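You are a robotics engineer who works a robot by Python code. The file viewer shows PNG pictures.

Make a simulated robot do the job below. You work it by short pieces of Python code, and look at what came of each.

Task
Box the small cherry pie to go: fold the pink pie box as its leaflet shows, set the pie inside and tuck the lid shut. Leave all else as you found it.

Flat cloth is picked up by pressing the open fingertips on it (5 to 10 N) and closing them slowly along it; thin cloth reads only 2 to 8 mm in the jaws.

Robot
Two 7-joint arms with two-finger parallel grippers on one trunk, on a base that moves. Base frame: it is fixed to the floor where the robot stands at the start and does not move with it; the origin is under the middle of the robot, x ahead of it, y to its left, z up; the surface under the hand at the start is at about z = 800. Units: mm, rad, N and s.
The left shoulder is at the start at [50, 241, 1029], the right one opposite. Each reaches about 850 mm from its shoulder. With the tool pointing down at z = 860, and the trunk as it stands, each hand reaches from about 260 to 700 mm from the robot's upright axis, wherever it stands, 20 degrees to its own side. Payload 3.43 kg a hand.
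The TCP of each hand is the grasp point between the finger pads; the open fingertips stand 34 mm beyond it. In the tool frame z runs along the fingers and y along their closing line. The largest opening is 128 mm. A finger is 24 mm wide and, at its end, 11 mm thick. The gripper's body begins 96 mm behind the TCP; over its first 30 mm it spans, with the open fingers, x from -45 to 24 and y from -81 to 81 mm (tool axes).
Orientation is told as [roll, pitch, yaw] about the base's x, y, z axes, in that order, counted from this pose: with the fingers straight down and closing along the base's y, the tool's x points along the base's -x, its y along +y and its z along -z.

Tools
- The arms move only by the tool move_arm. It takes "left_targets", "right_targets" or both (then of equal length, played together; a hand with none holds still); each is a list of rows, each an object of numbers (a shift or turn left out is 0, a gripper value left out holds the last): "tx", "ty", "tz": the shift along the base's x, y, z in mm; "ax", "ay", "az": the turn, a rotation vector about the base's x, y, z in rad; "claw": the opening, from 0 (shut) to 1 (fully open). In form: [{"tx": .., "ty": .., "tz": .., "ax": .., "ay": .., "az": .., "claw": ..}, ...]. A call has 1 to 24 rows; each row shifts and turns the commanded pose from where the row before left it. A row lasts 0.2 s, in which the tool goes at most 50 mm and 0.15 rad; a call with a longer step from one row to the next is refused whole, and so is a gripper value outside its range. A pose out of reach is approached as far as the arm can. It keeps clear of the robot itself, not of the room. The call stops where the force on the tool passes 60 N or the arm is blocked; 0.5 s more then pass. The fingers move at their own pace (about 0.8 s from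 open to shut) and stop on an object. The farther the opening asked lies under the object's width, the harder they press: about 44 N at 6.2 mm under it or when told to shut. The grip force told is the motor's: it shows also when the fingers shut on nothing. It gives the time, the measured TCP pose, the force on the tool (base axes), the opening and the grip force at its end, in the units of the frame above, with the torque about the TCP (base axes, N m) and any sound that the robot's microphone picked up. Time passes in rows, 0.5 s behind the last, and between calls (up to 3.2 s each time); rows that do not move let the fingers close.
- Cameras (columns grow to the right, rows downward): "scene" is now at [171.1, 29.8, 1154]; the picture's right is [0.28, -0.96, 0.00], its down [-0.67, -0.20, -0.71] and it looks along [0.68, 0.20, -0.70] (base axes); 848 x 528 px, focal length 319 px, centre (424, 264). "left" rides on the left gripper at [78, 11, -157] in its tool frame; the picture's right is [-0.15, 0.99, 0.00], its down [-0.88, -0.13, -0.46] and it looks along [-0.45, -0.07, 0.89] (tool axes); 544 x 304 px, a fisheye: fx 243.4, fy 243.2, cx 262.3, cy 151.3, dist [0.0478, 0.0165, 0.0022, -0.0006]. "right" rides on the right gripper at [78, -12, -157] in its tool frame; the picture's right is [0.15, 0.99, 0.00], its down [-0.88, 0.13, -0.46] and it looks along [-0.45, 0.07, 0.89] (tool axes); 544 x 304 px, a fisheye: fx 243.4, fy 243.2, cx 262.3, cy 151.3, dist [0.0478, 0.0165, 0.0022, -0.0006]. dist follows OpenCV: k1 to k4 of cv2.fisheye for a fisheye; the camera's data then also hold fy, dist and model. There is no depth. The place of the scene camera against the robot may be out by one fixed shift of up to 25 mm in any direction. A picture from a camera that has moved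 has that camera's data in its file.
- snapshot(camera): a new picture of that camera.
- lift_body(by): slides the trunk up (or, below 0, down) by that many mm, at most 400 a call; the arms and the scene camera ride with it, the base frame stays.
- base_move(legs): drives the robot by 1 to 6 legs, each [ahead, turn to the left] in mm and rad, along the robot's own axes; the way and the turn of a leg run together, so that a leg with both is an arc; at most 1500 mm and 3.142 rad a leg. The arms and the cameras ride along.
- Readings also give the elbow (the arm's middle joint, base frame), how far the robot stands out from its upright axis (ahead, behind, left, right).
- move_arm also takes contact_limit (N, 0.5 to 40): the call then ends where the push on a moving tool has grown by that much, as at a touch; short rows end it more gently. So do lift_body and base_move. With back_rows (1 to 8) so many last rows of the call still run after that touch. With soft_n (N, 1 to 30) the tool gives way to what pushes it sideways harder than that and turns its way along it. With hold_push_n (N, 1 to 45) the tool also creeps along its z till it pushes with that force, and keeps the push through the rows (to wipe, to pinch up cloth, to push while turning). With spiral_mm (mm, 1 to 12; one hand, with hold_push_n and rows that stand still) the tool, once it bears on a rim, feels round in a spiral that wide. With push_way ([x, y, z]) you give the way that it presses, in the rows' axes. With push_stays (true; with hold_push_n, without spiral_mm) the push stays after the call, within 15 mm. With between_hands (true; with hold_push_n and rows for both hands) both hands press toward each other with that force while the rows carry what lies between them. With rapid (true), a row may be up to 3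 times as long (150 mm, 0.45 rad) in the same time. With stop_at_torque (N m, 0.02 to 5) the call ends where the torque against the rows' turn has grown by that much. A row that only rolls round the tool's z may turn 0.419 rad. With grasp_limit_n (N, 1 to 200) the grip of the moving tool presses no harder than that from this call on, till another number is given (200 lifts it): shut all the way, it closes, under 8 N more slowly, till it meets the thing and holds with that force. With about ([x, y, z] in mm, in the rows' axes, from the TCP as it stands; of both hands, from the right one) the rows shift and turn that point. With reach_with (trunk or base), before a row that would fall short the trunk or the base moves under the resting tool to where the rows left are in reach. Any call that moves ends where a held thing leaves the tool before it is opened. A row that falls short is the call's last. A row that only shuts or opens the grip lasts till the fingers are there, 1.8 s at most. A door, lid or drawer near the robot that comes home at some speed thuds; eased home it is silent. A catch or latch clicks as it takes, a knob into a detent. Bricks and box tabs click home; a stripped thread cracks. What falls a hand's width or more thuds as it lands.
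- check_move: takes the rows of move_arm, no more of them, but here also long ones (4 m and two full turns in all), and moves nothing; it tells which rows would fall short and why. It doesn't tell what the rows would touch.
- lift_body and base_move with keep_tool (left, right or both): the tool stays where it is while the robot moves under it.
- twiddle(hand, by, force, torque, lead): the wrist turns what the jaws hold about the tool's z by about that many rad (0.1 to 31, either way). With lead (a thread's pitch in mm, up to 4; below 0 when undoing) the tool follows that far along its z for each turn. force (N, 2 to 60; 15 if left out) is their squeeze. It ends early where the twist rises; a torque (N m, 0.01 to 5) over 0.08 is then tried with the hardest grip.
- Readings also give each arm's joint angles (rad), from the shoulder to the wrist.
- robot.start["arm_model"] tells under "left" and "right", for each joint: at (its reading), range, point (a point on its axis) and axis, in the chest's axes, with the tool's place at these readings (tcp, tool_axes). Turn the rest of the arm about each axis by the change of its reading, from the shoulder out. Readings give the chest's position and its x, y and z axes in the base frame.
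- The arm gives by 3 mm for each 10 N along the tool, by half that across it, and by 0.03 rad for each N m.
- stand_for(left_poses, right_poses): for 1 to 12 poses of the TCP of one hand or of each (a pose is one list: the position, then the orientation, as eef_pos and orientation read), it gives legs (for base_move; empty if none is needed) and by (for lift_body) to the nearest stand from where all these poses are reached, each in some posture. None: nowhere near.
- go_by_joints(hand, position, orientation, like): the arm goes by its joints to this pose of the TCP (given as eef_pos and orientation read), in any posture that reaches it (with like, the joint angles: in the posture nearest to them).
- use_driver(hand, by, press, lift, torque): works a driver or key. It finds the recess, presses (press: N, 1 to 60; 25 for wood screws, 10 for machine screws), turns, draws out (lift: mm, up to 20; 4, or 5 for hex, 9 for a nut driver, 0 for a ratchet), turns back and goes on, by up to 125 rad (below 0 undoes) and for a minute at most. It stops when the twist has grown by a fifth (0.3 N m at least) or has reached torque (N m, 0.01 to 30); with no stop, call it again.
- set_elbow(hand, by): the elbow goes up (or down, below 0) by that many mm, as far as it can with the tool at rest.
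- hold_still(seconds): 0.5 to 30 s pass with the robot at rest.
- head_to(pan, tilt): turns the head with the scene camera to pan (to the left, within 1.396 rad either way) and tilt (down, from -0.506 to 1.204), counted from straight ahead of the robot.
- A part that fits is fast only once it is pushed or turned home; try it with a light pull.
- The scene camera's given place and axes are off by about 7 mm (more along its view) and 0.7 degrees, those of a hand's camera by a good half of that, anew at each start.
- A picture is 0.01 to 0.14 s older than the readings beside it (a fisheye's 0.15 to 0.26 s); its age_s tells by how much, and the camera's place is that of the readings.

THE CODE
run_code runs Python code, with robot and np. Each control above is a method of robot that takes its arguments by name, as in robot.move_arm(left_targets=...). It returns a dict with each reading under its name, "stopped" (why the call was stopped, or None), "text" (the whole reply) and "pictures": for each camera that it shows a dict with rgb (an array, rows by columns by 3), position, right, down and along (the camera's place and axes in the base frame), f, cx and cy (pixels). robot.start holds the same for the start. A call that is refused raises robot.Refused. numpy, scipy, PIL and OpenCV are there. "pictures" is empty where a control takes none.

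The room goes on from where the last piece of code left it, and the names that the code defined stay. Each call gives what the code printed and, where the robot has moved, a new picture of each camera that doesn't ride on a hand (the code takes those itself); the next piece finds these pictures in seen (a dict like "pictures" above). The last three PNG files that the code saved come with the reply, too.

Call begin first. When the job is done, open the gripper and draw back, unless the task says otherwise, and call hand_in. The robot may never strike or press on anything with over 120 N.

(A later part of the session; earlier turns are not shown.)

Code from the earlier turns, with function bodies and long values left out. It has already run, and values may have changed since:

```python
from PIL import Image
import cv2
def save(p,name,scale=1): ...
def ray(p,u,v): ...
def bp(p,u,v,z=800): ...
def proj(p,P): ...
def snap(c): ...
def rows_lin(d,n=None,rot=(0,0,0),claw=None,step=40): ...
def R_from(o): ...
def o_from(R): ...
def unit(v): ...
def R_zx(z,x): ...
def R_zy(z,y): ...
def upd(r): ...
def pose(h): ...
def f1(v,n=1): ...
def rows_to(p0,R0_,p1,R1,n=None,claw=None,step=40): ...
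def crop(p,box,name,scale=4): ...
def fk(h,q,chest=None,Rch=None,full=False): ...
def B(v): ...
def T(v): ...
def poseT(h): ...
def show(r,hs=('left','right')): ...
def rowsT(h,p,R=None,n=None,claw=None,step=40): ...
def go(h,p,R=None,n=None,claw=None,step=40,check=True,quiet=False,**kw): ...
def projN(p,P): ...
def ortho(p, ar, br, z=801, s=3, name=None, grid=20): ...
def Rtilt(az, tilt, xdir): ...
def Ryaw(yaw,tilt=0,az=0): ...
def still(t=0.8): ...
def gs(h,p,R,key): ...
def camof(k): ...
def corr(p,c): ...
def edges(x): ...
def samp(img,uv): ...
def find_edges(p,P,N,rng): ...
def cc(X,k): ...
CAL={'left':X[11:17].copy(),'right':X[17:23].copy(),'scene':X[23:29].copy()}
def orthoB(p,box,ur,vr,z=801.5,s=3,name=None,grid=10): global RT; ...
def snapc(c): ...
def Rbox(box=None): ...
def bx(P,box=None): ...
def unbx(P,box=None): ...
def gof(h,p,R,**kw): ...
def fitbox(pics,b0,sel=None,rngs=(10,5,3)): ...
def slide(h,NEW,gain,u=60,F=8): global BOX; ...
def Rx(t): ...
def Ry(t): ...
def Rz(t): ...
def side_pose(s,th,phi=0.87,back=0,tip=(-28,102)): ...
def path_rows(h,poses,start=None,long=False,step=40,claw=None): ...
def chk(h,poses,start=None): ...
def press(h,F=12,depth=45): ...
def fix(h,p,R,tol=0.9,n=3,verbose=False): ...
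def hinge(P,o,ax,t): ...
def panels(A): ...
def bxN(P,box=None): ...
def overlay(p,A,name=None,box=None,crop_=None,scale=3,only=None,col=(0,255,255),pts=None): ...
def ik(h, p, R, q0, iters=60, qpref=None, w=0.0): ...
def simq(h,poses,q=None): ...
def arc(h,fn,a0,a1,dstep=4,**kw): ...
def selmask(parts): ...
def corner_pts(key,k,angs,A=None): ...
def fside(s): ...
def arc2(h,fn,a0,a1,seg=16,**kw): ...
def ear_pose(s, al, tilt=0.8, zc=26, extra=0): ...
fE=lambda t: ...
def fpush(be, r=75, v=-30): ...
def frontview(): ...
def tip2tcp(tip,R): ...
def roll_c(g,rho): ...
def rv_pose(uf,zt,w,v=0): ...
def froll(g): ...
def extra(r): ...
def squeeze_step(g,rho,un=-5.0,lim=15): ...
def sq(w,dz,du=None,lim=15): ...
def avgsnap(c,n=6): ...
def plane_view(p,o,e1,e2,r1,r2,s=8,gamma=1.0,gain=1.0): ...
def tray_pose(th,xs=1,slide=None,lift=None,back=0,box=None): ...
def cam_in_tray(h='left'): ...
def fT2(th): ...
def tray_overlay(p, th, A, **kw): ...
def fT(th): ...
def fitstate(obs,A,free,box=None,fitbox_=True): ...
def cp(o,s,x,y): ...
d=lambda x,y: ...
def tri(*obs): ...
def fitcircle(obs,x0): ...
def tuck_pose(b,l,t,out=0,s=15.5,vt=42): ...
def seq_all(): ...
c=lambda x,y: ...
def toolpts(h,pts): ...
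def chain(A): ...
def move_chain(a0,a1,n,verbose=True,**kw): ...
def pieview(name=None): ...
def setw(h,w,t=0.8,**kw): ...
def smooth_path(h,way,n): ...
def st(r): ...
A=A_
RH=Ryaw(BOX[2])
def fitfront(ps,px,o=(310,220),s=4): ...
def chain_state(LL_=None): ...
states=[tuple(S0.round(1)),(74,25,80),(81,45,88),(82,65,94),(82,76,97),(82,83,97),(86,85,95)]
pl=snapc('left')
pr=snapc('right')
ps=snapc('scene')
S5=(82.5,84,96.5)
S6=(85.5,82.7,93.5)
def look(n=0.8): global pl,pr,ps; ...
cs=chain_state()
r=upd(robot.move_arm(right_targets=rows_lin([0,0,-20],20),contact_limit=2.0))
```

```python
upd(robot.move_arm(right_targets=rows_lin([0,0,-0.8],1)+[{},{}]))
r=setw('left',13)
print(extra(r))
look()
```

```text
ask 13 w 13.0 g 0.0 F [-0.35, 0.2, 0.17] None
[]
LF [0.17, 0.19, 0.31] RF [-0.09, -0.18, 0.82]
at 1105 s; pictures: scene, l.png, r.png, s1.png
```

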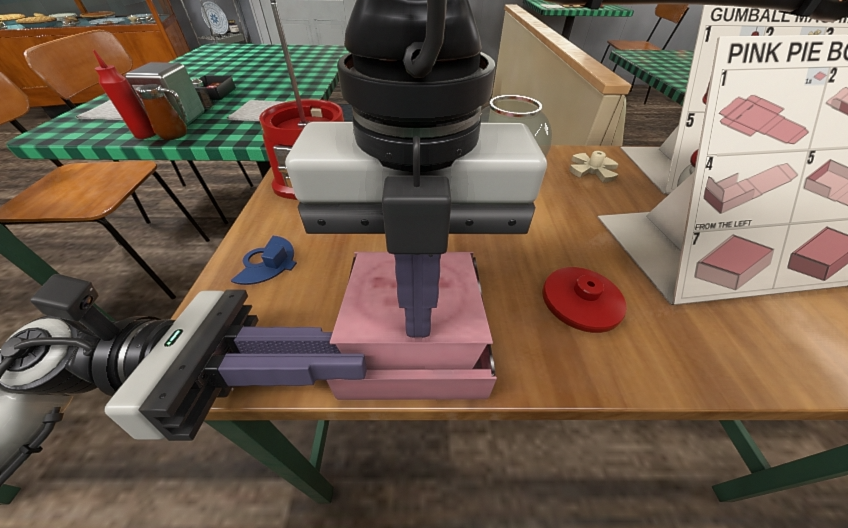

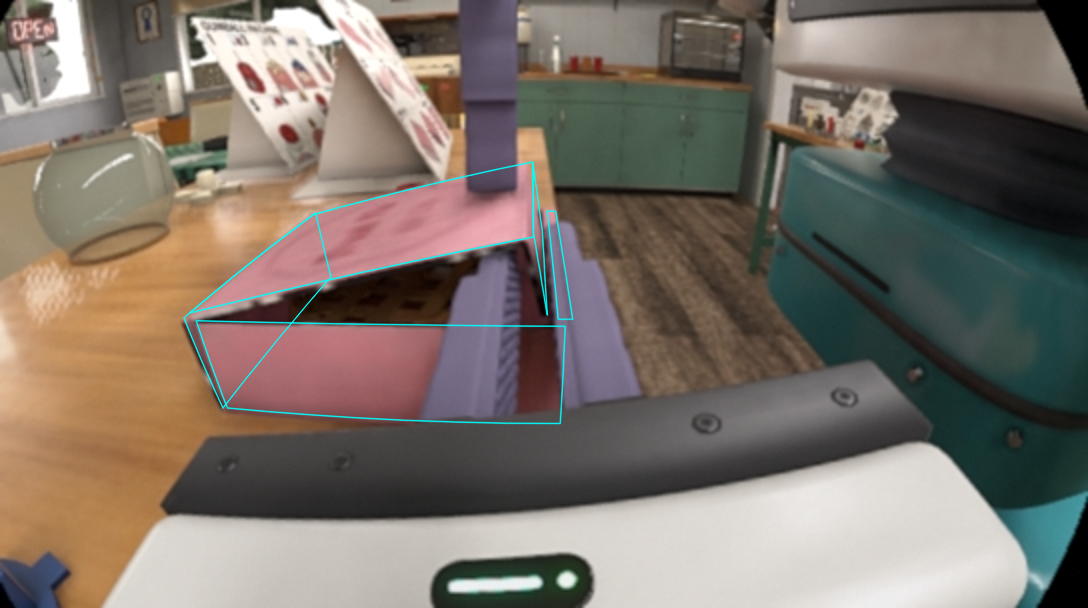

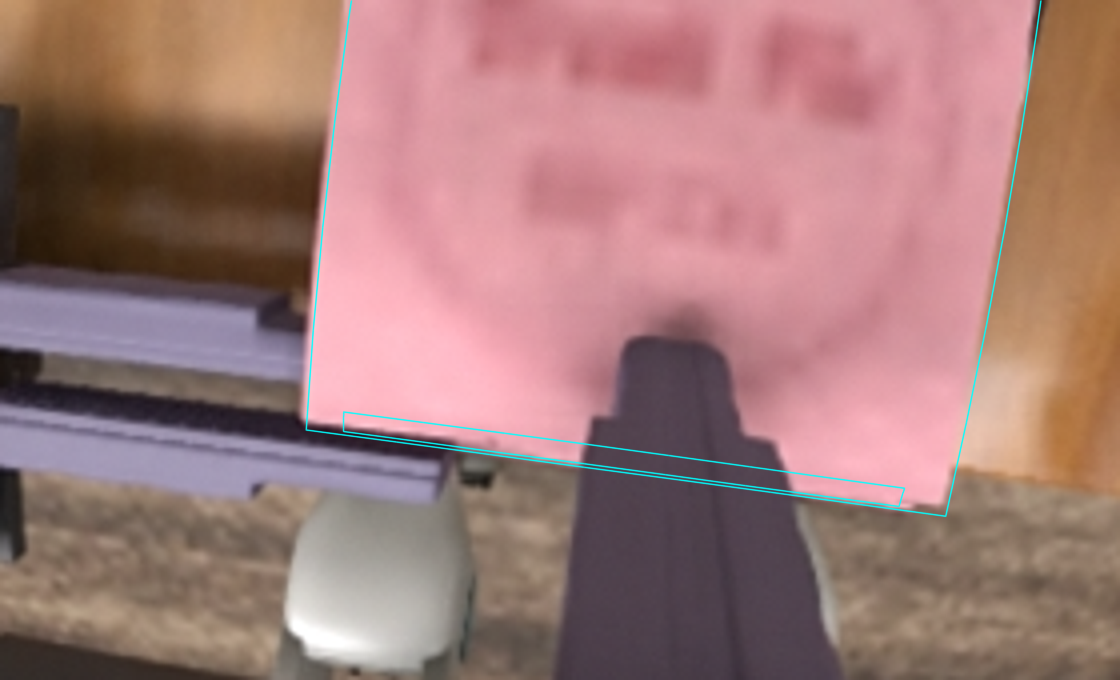

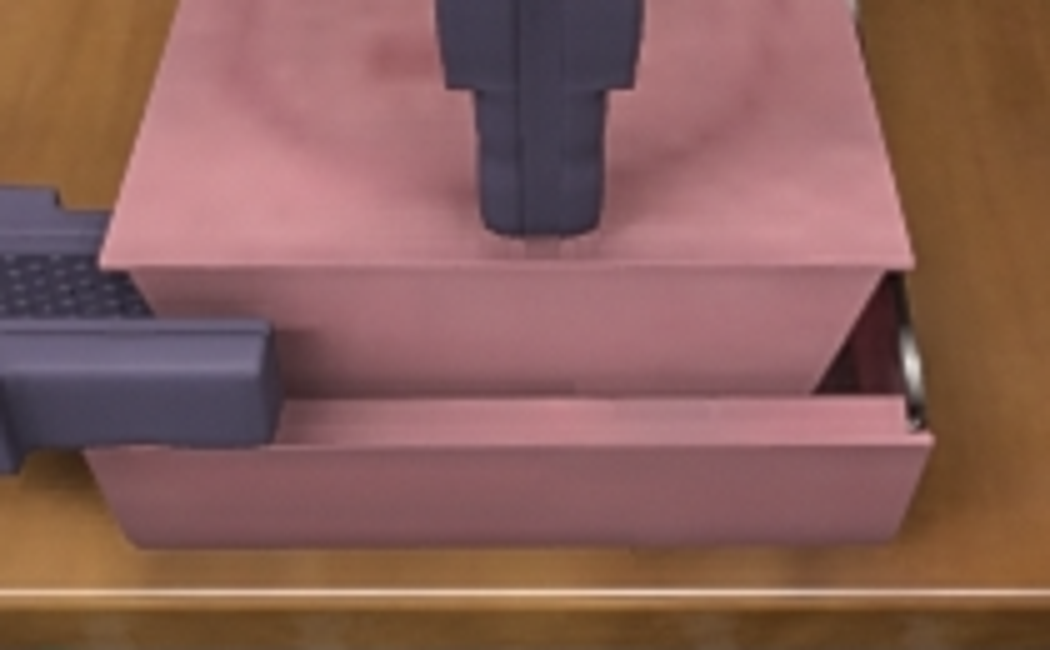

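```python
r=upd(robot.move_arm(left_targets=rows_lin(B(Rbox()@np.array([0,60,0.5])),20),contact_limit=3)); print(r['stopped'],unbx(poseT('left')[0]))
look()
```

```text
None [ 11.8 136.7  67.8]
LF [0.08, -0.03, 0.0] RF [0.02, 0.14, 0.61]
at 1111 s; pictures: scene, l.png, r.png, s1.png
```

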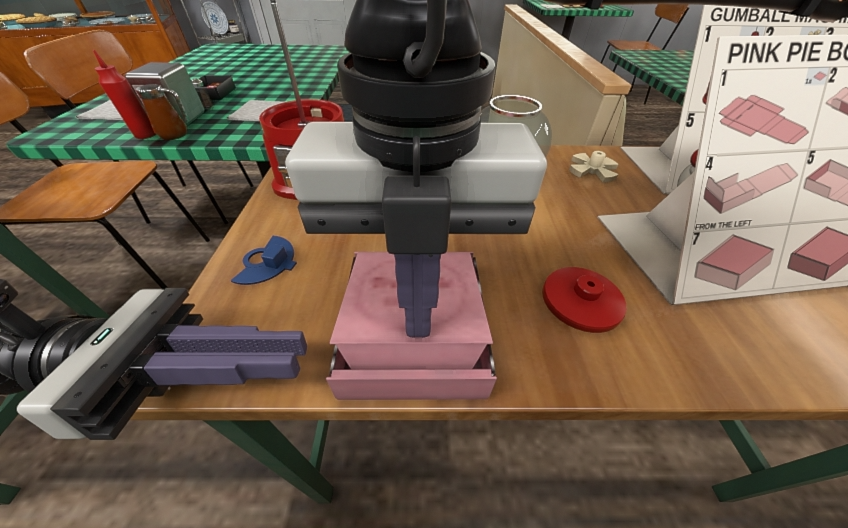

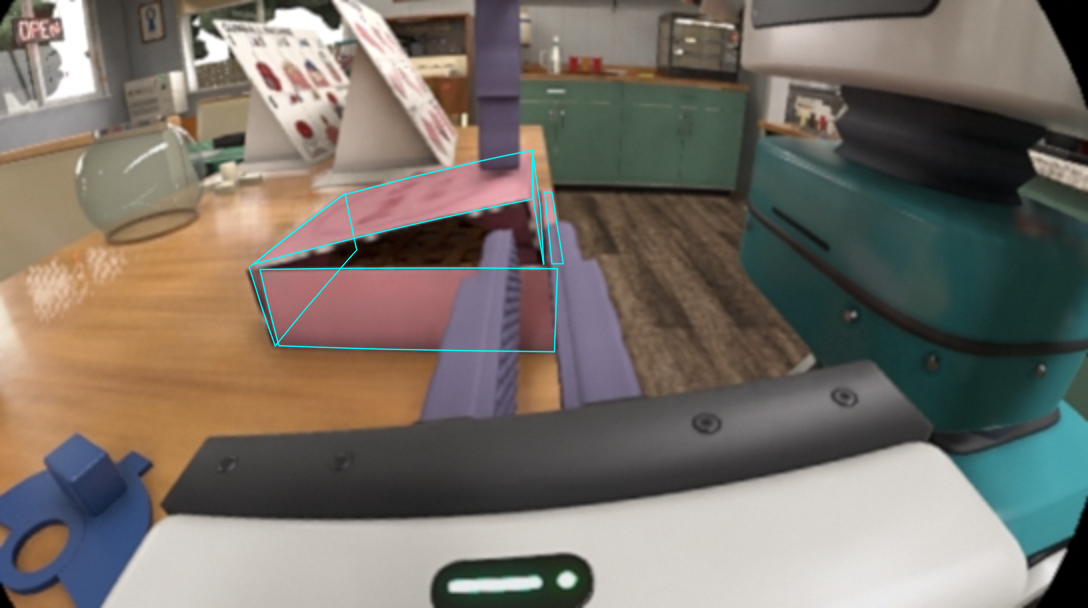

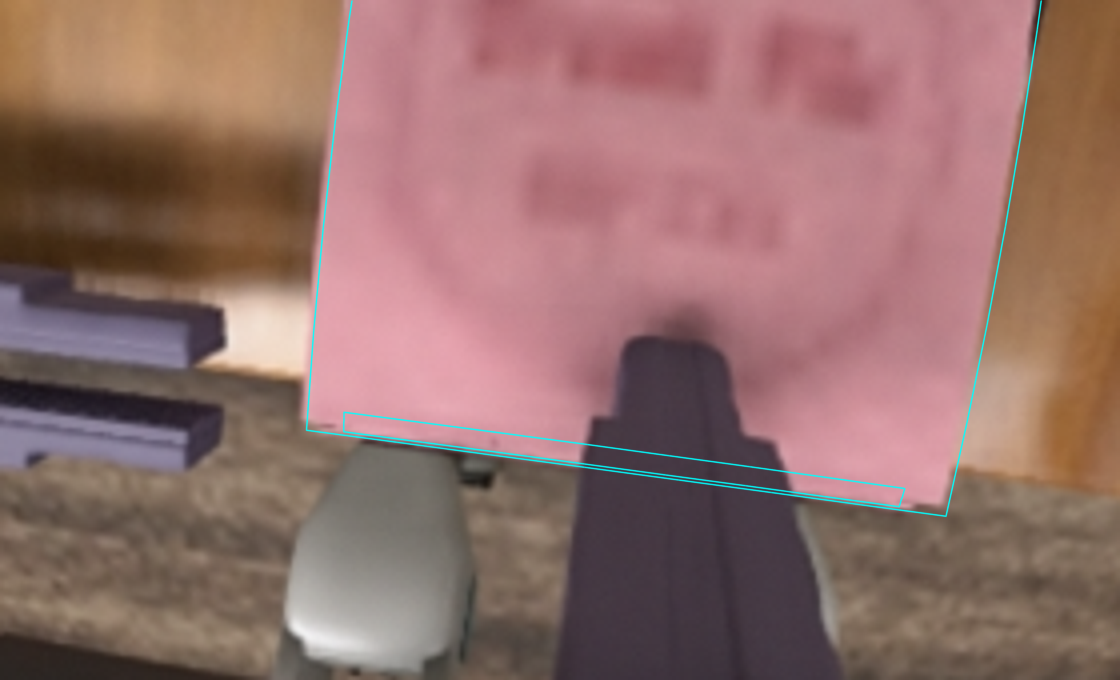

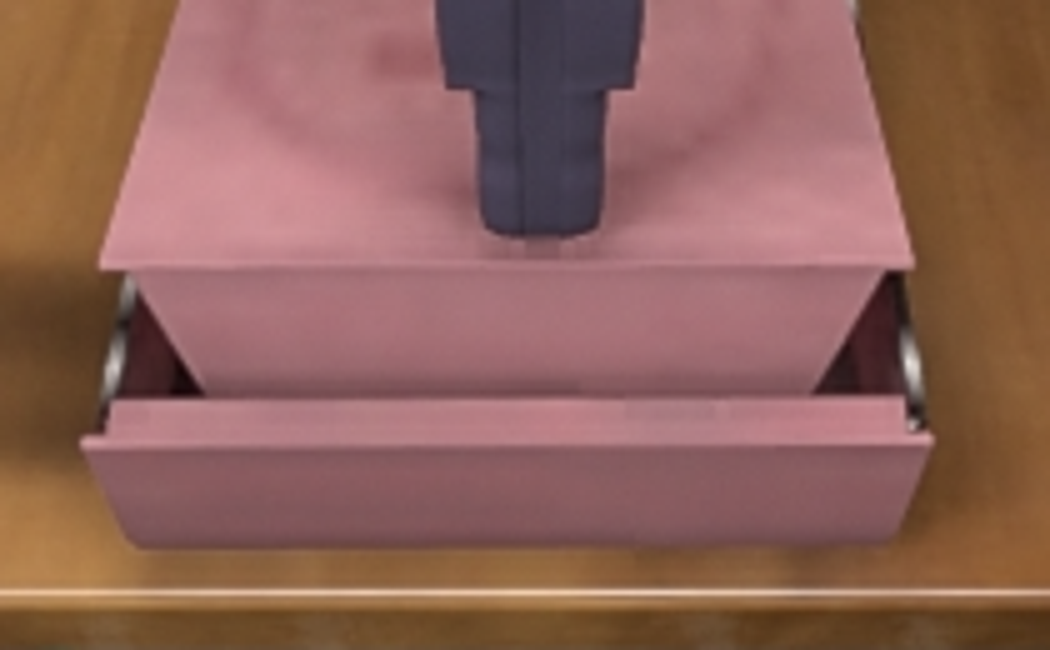

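```python
RLs=Rbox()@R_zx([0,-1,0],[0,0,1])
go('left',bx([60,150,80]),RLs,n=8,claw=1.0,quiet=True)
r=upd(robot.move_arm(right_targets=rows_lin(B(Rbox()@np.array([-3.5,0,-21])),14),contact_limit=5)); print(r['stopped'],extra(r),'tip',unbx(poseT('right')[0])-[0,0,34])
A.update(bk=87,lid=89,tk=90)
look()
```

```text
None [] tip [28.7 -5.3 61.5]
LF [-0.13, 0.05, 0.02] RF [-0.17, -0.11, -0.06]
at 1117 s; pictures: scene, l.png, r.png, s1.png
```

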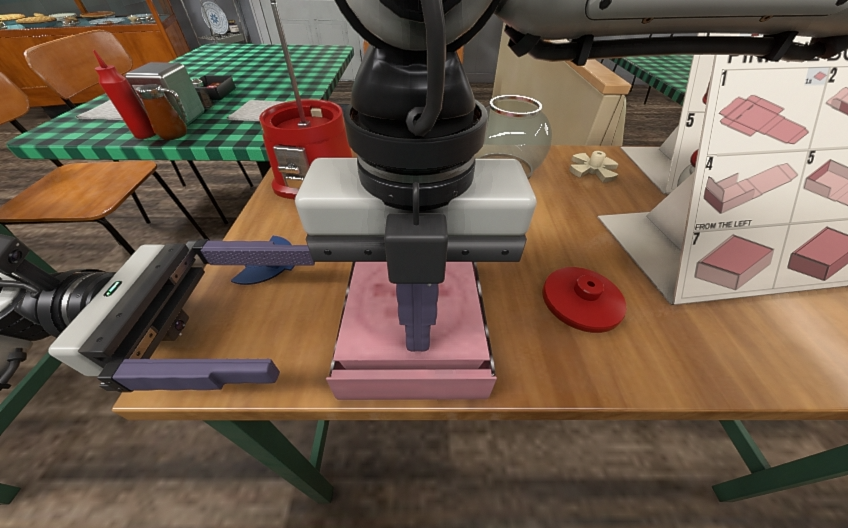

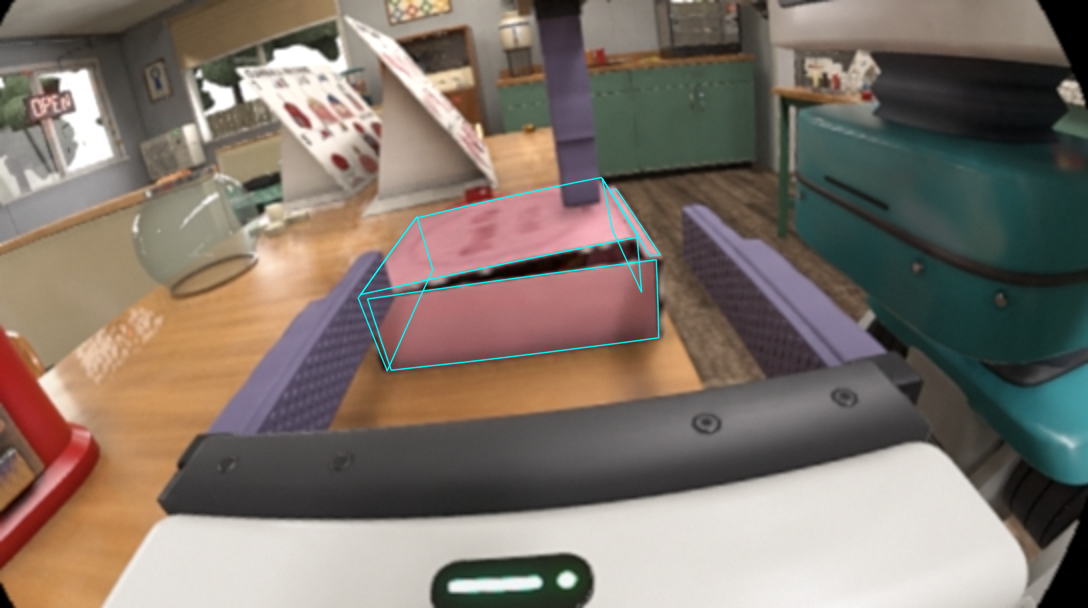

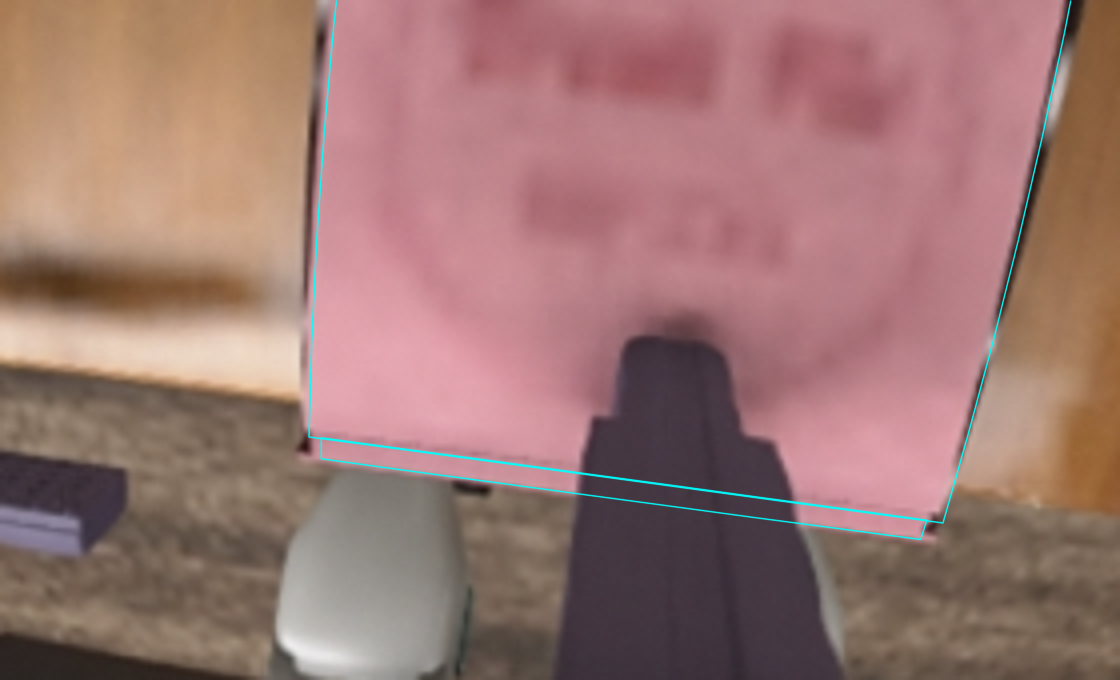

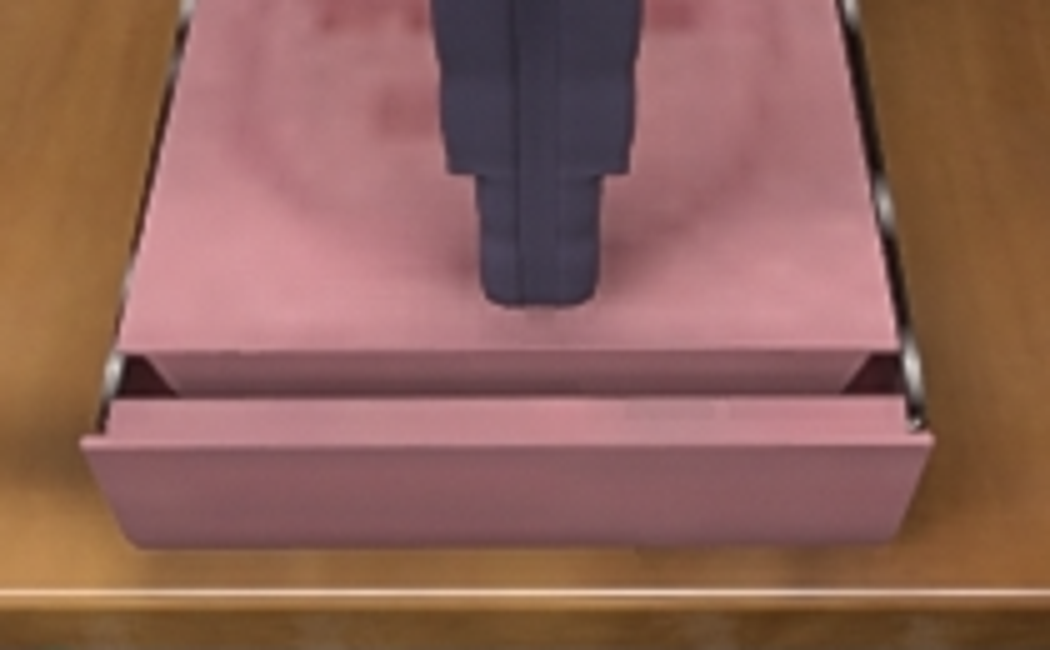

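```python
r=upd(robot.move_arm(right_targets=rows_lin(B(Rbox()@np.array([-2.5,0,-10.3])),10),contact_limit=5)); print(r['stopped'],extra(r),'tip',unbx(poseT('right')[0])-[0,0,34])
A.update(bk=88,lid=92,tk=88)
look()
Image.fromarray(pl['rgb']).crop((160,70,360,200)).resize((1200,780),Image.BICUBIC).save('l.png')
```

```text
None [] tip [25.8 -5.1 50.2]
LF [0.12, 0.25, -0.1] RF [0.15, 0.03, 0.6]
at 1120 s; pictures: scene, r.png, s1.png, l.png
```

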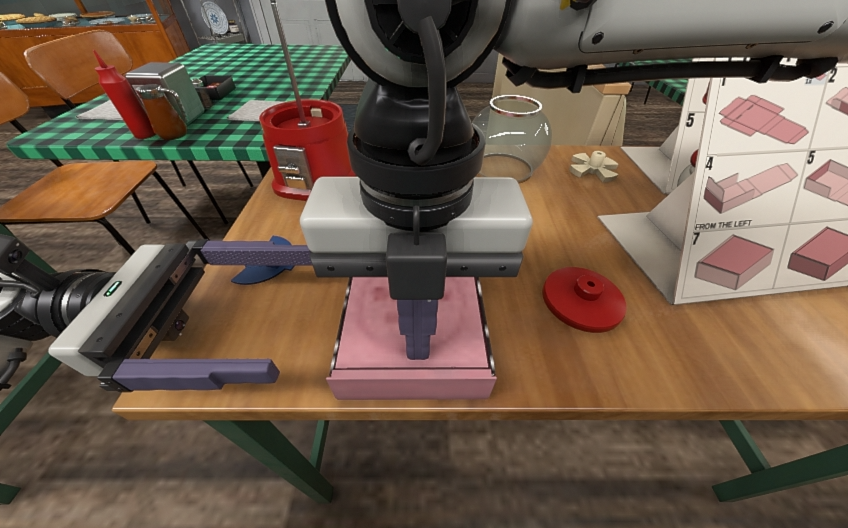

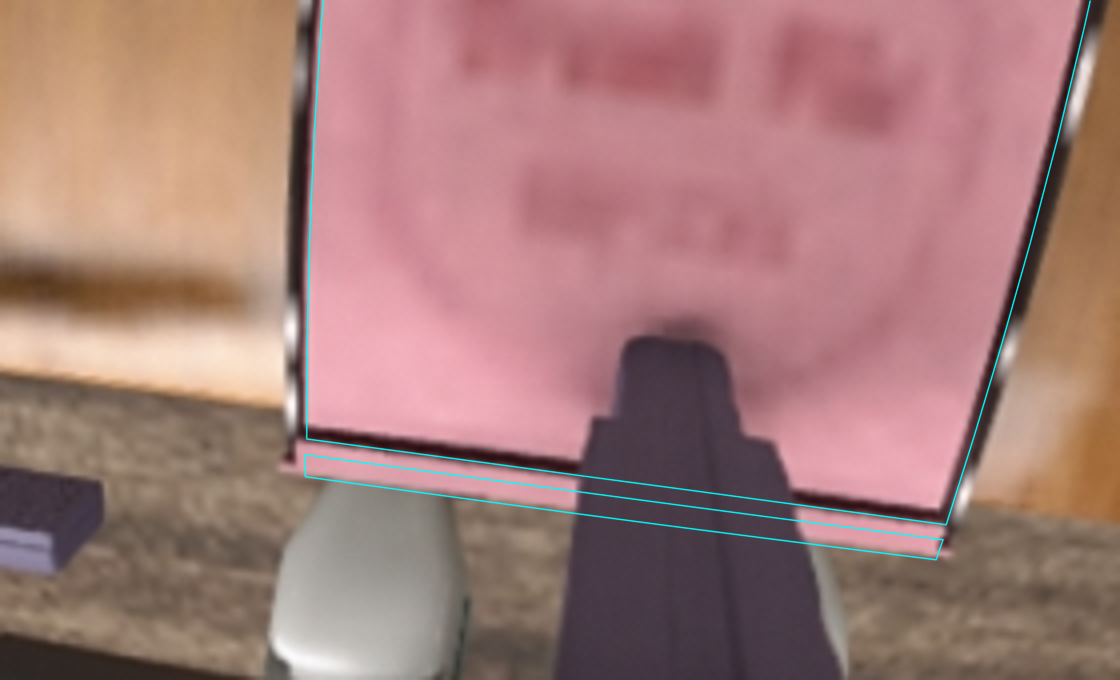

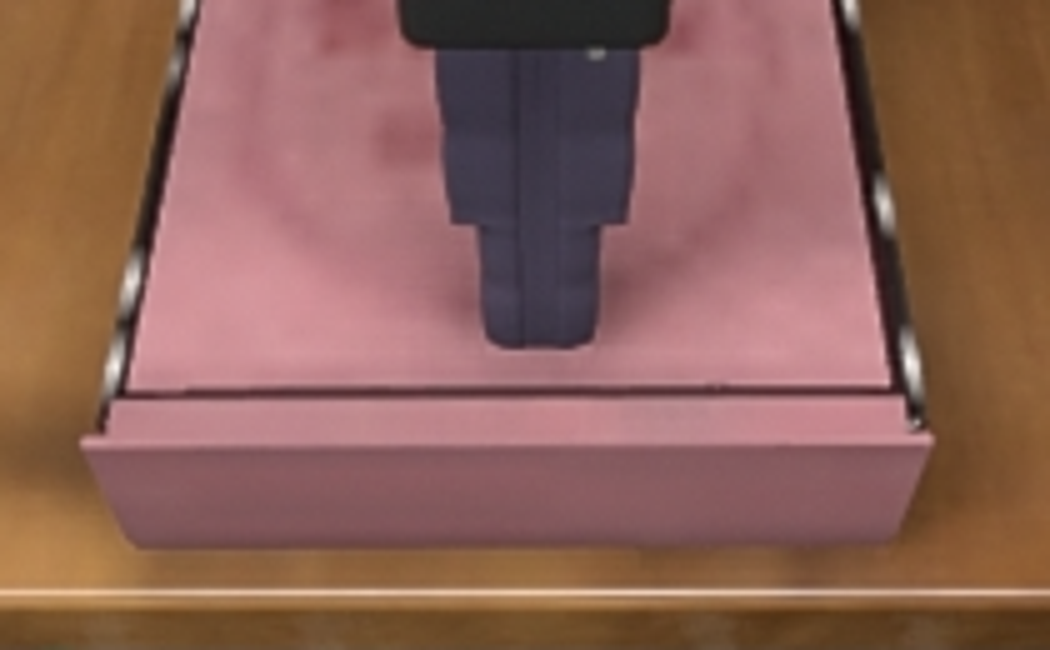

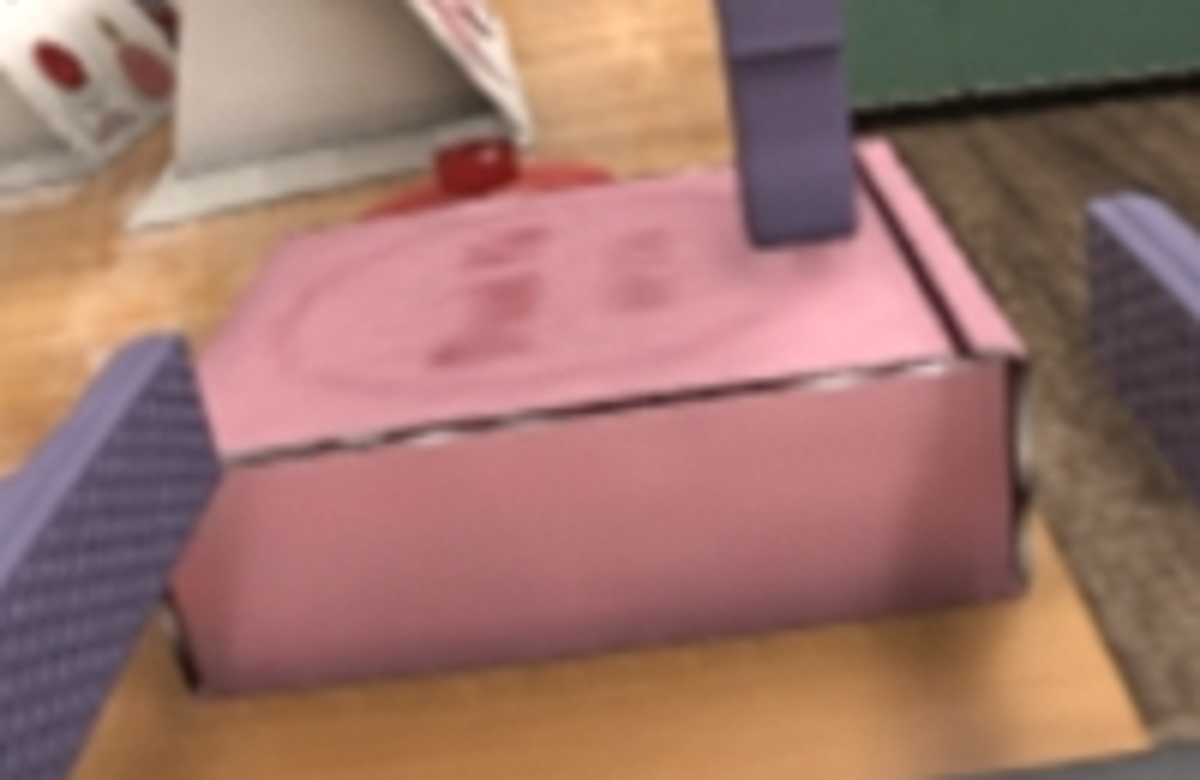

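```python
r=upd(robot.move_arm(right_targets=rows_lin(B(Rbox()@np.array([-2.0,0,-2.5])),5)+[{},{}],contact_limit=5)); print(r['stopped'],extra(r),'tip',unbx(poseT('right')[0])-[0,0,34])
for i in range(3):
    r=still(30); print(f1(T(r['right_mean force']),2),extra(r))
look()
Image.fromarray(pl['rgb']).crop((160,70,360,200)).resize((1200,780),Image.BICUBIC).save('l.png')
```

```text
None [] tip [22.2 -3.7 49.1]
[0.0, 0.0, 0.03] []
[0.03, -0.0, 0.0] []
[-0.03, 0.04, 0.01] []
LF [0.14, 0.14, -0.05] RF [0.29, 0.14, 0.04]
at 1212 s; pictures: scene, r.png, s1.png, l.png
```

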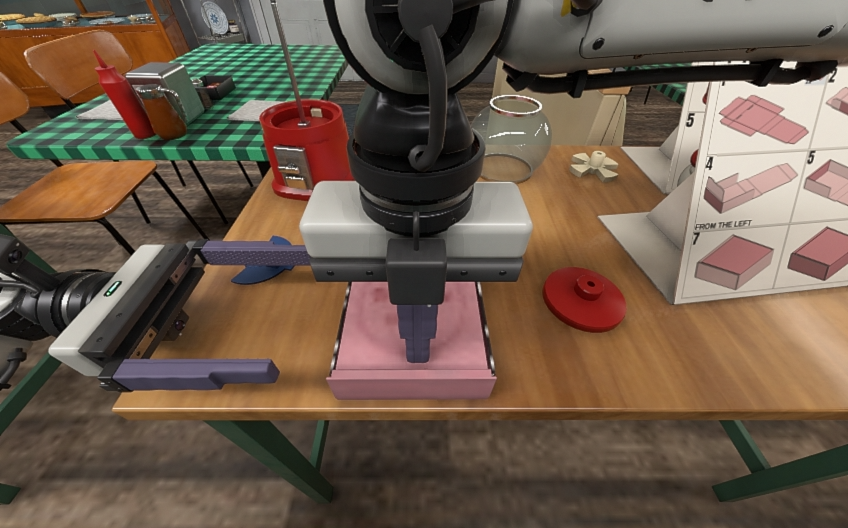

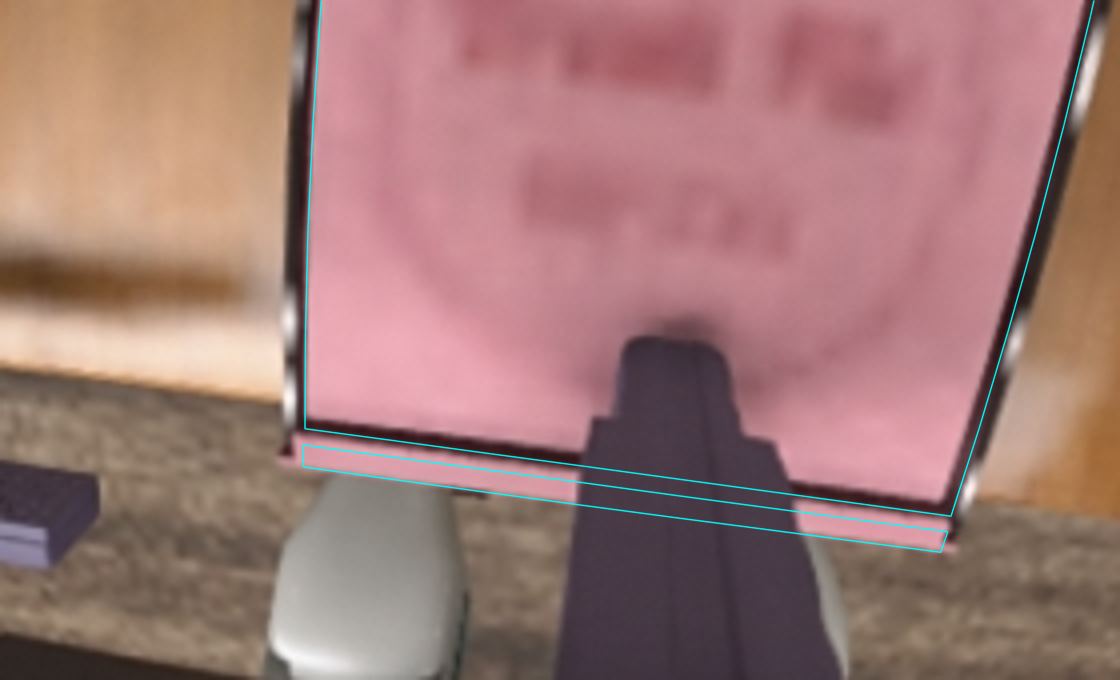

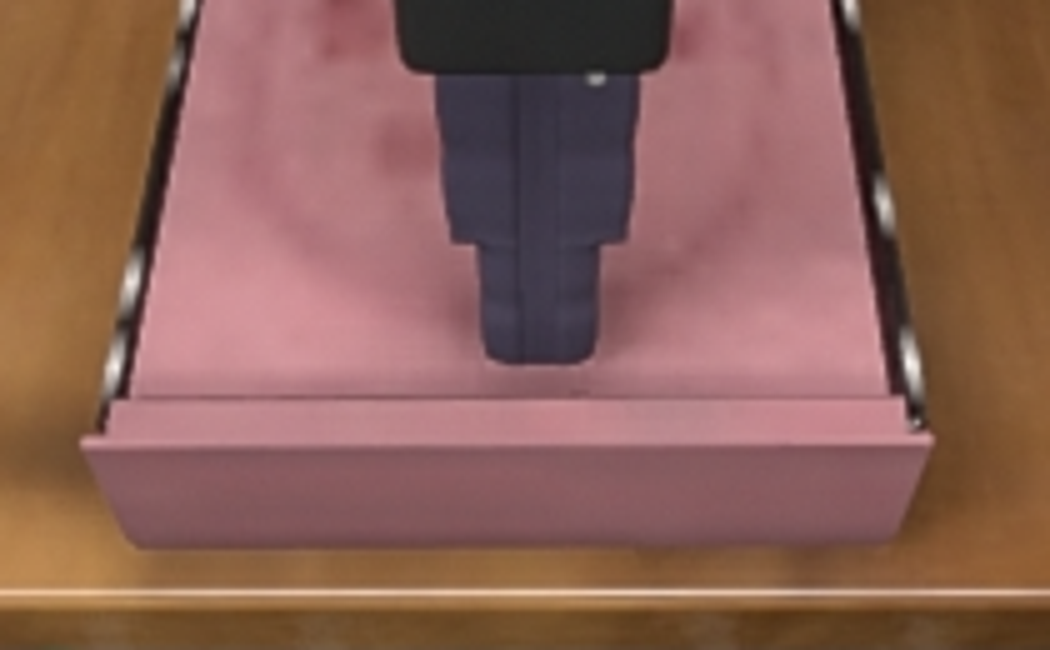

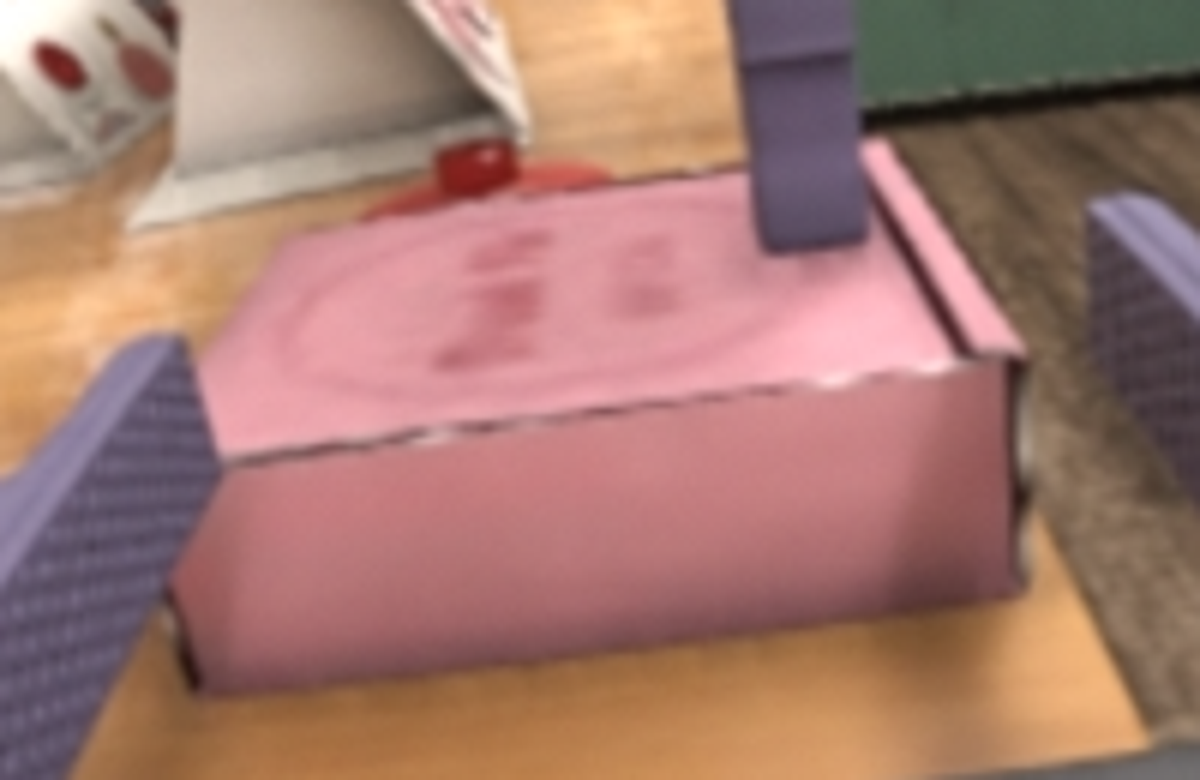

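```python
r=upd(robot.move_arm(right_targets=rows_lin([0,0,12],8))); print(extra(r))
go('right',bx([45,-10,160]),RH,n=6,claw=1.0,quiet=True)
go('left',bx([150,160,105]),RLs,n=10,quiet=True)
r=still(15); print(extra(r))
pl=snapc('left'); pr=snapc('right'); ps=snapc('scene')
overlay(pl,None,'l.png',scale=5,crop_=(170,60,400,220));
overlay(pr,None,'r.png',scale=4,crop_=(140,0,400,200));
```

```text
[]
[]
at 1233 s; pictures: scene, l.png, r.png
```

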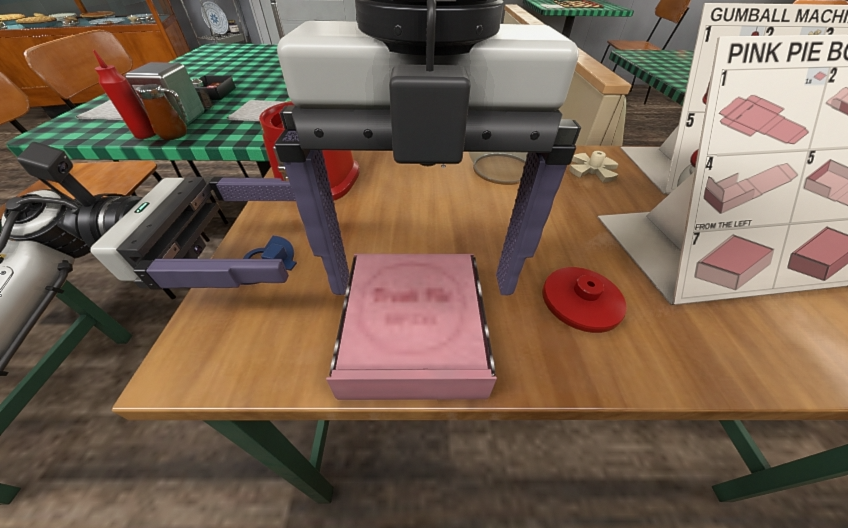

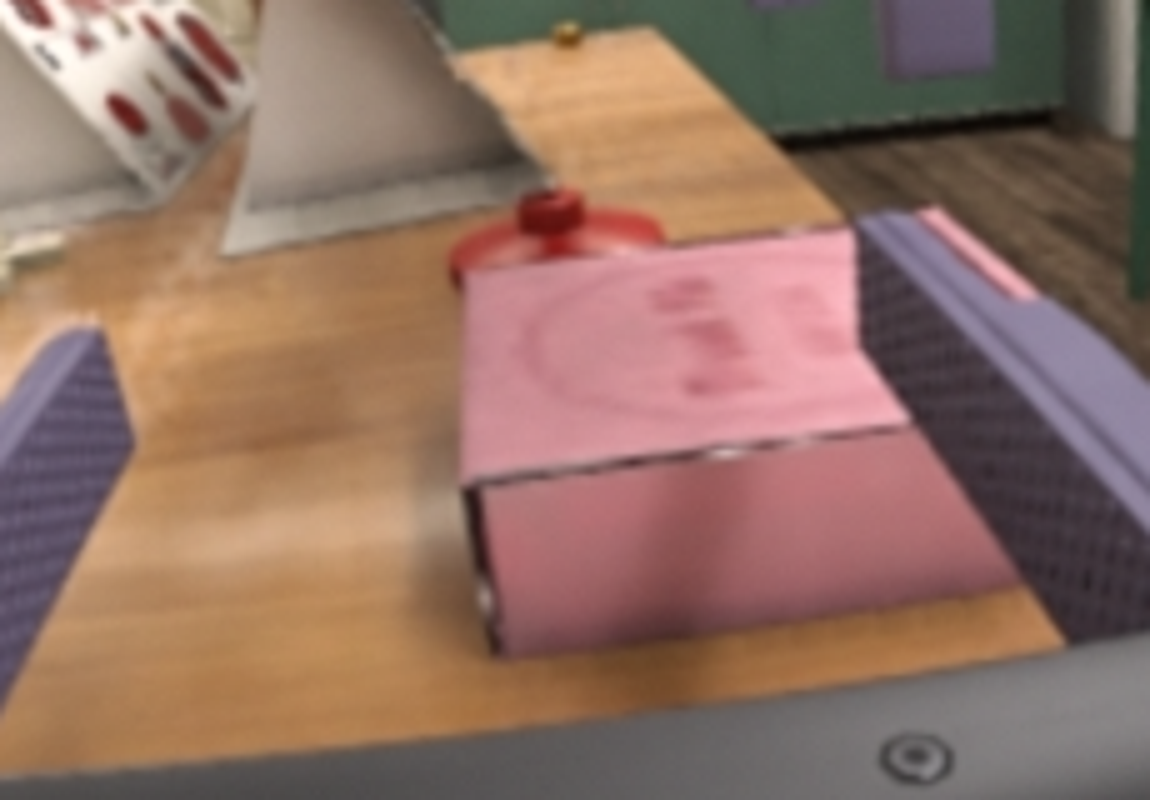

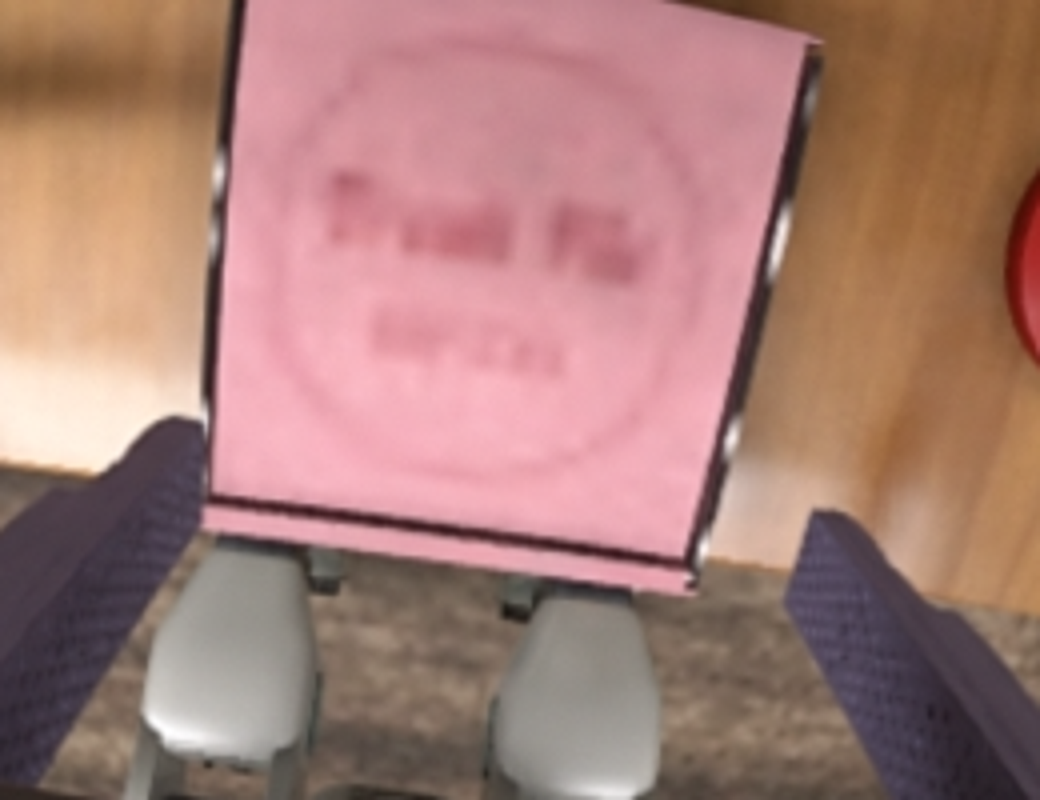

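```python
go('left',bx([60,230,190]),RLs,n=8,quiet=True)
way=[(bx([-26,0,125]),RH),(bx([-26,0,52]),RH),(bx([24,0,52]),RH)]
if chk('right',way):
    go('right',way[0][0],RH,n=6,claw=0.7,quiet=True)
    gof('right',bx([-26,0,100]),RH)
    r=go('right',way[1][0],RH,n=12,contact_limit=3,quiet=True); print(r['stopped'],unbx(poseT('right')[0]))
    if not r['stopped']:
        r=go('right',way[2][0],RH,n=24,contact_limit=5,quiet=True); print(r['stopped'],unbx(poseT('right')[0]),f1(T(r['right_ft_force'])),extra(r))
    r=upd(robot.move_arm(right_targets=rows_lin(B([-14,0,0]),3)+rows_lin(B([0,0,90]),6,claw=1.0))); print(r['stopped'],extra(r))
still(1.0)
pr=snapc('right'); overlay(pr,None,'r.png',scale=2);
```

```text
every row is in reach
right err [-0.2, 0.3, -0.7]
None [-25.6  -0.2  52.6]
None [23.1  0.6 54.4] [-0.5, 0.5, 0.5] []
None []
at 1250 s; pictures: scene, r.png
```

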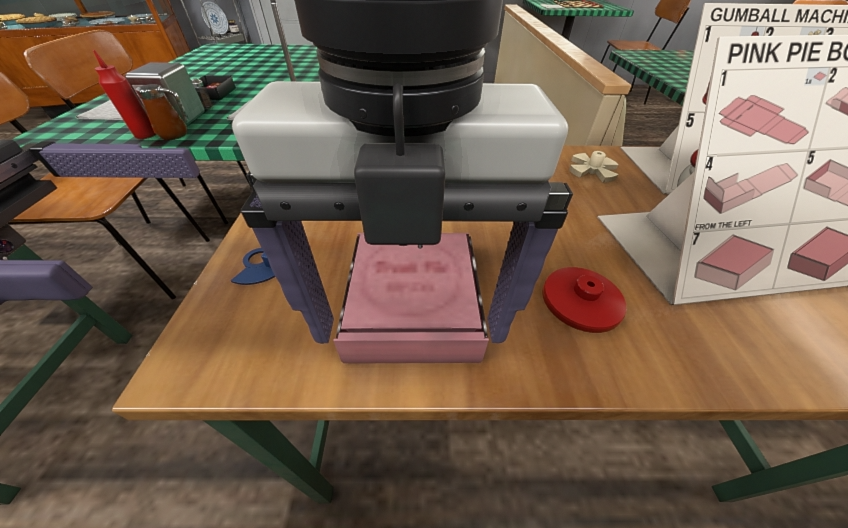

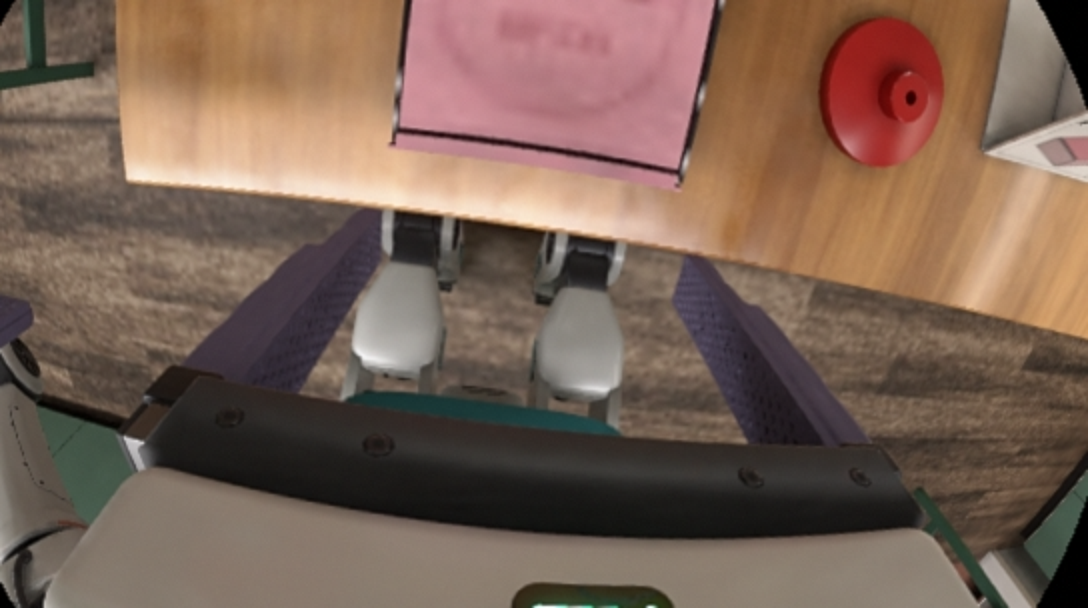

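```python
w=[([400,-120,985],RH),([385,-290,1000],Ryaw(-0.3))]
if chk('right',w):
    for p,R in w: r=go('right',p,R,quiet=True,step=30)
still(1.0); pa=snapc('scene')
r=still(30); show(r); pb=snapc('scene')
d=np.abs(cv2.GaussianBlur(pa['rgb'][225:370,325:500].astype(np.float32),(5,5),1)-cv2.GaussianBlur(pb['rgb'][225:370,325:500].astype(np.float32),(5,5),1)); print('max change on box',d.max(),d.mean())
overlay(pb,None,'s1.png',scale=5,crop_=(320,215,510,380));
p0=robot.start['pictures']['scene']
try: p0c=corr(p0,CAL['scene'])
except Exception as e: print(e); p0c=p0
im=np.vstack([ortho(p0c,(370,960),(-520,270),z=810,s=1,grid=100),ortho(pb,(370,960),(-520,270),z=810,s=1,grid=100)]); Image.fromarray(im).save('cmp.png')
Image.fromarray(p0['rgb']).save('start.png')
```

```text
every row is in reach
t=1284.1 stopped=None chest z 1027.1
 left T-pos [454.1, 160.8, 991.0] z[0.01, -1.0, -0.0] y[-1.0, -0.01, 0.0] F [-0.3, 0.4, -0.2] Tq [0.01, 0.02, -0.01] w 128.1 g 0.1
    q [0.166, 0.929, 0.201, 1.916, -0.642, 1.403, -1.037] elbow [189.0, 426.0, 849.0]
 right T-pos [384.1, -291.4, 1000.0] z[0.0, -0.0, -1.0] y[-0.29, -0.96, 0.0] F [0.1, 0.2, 0.6] Tq [0.02, 0.02, -0.03] w 127.7 g 0.0
    q [2.117, 1.007, -1.382, 2.169, -0.932, 1.911, 1.6] elbow [298.0, -558.0, 1124.0]
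max change on box 8.738792 0.49219736
at 1284 s; pictures: scene, s1.png, cmp.png, start.png
```

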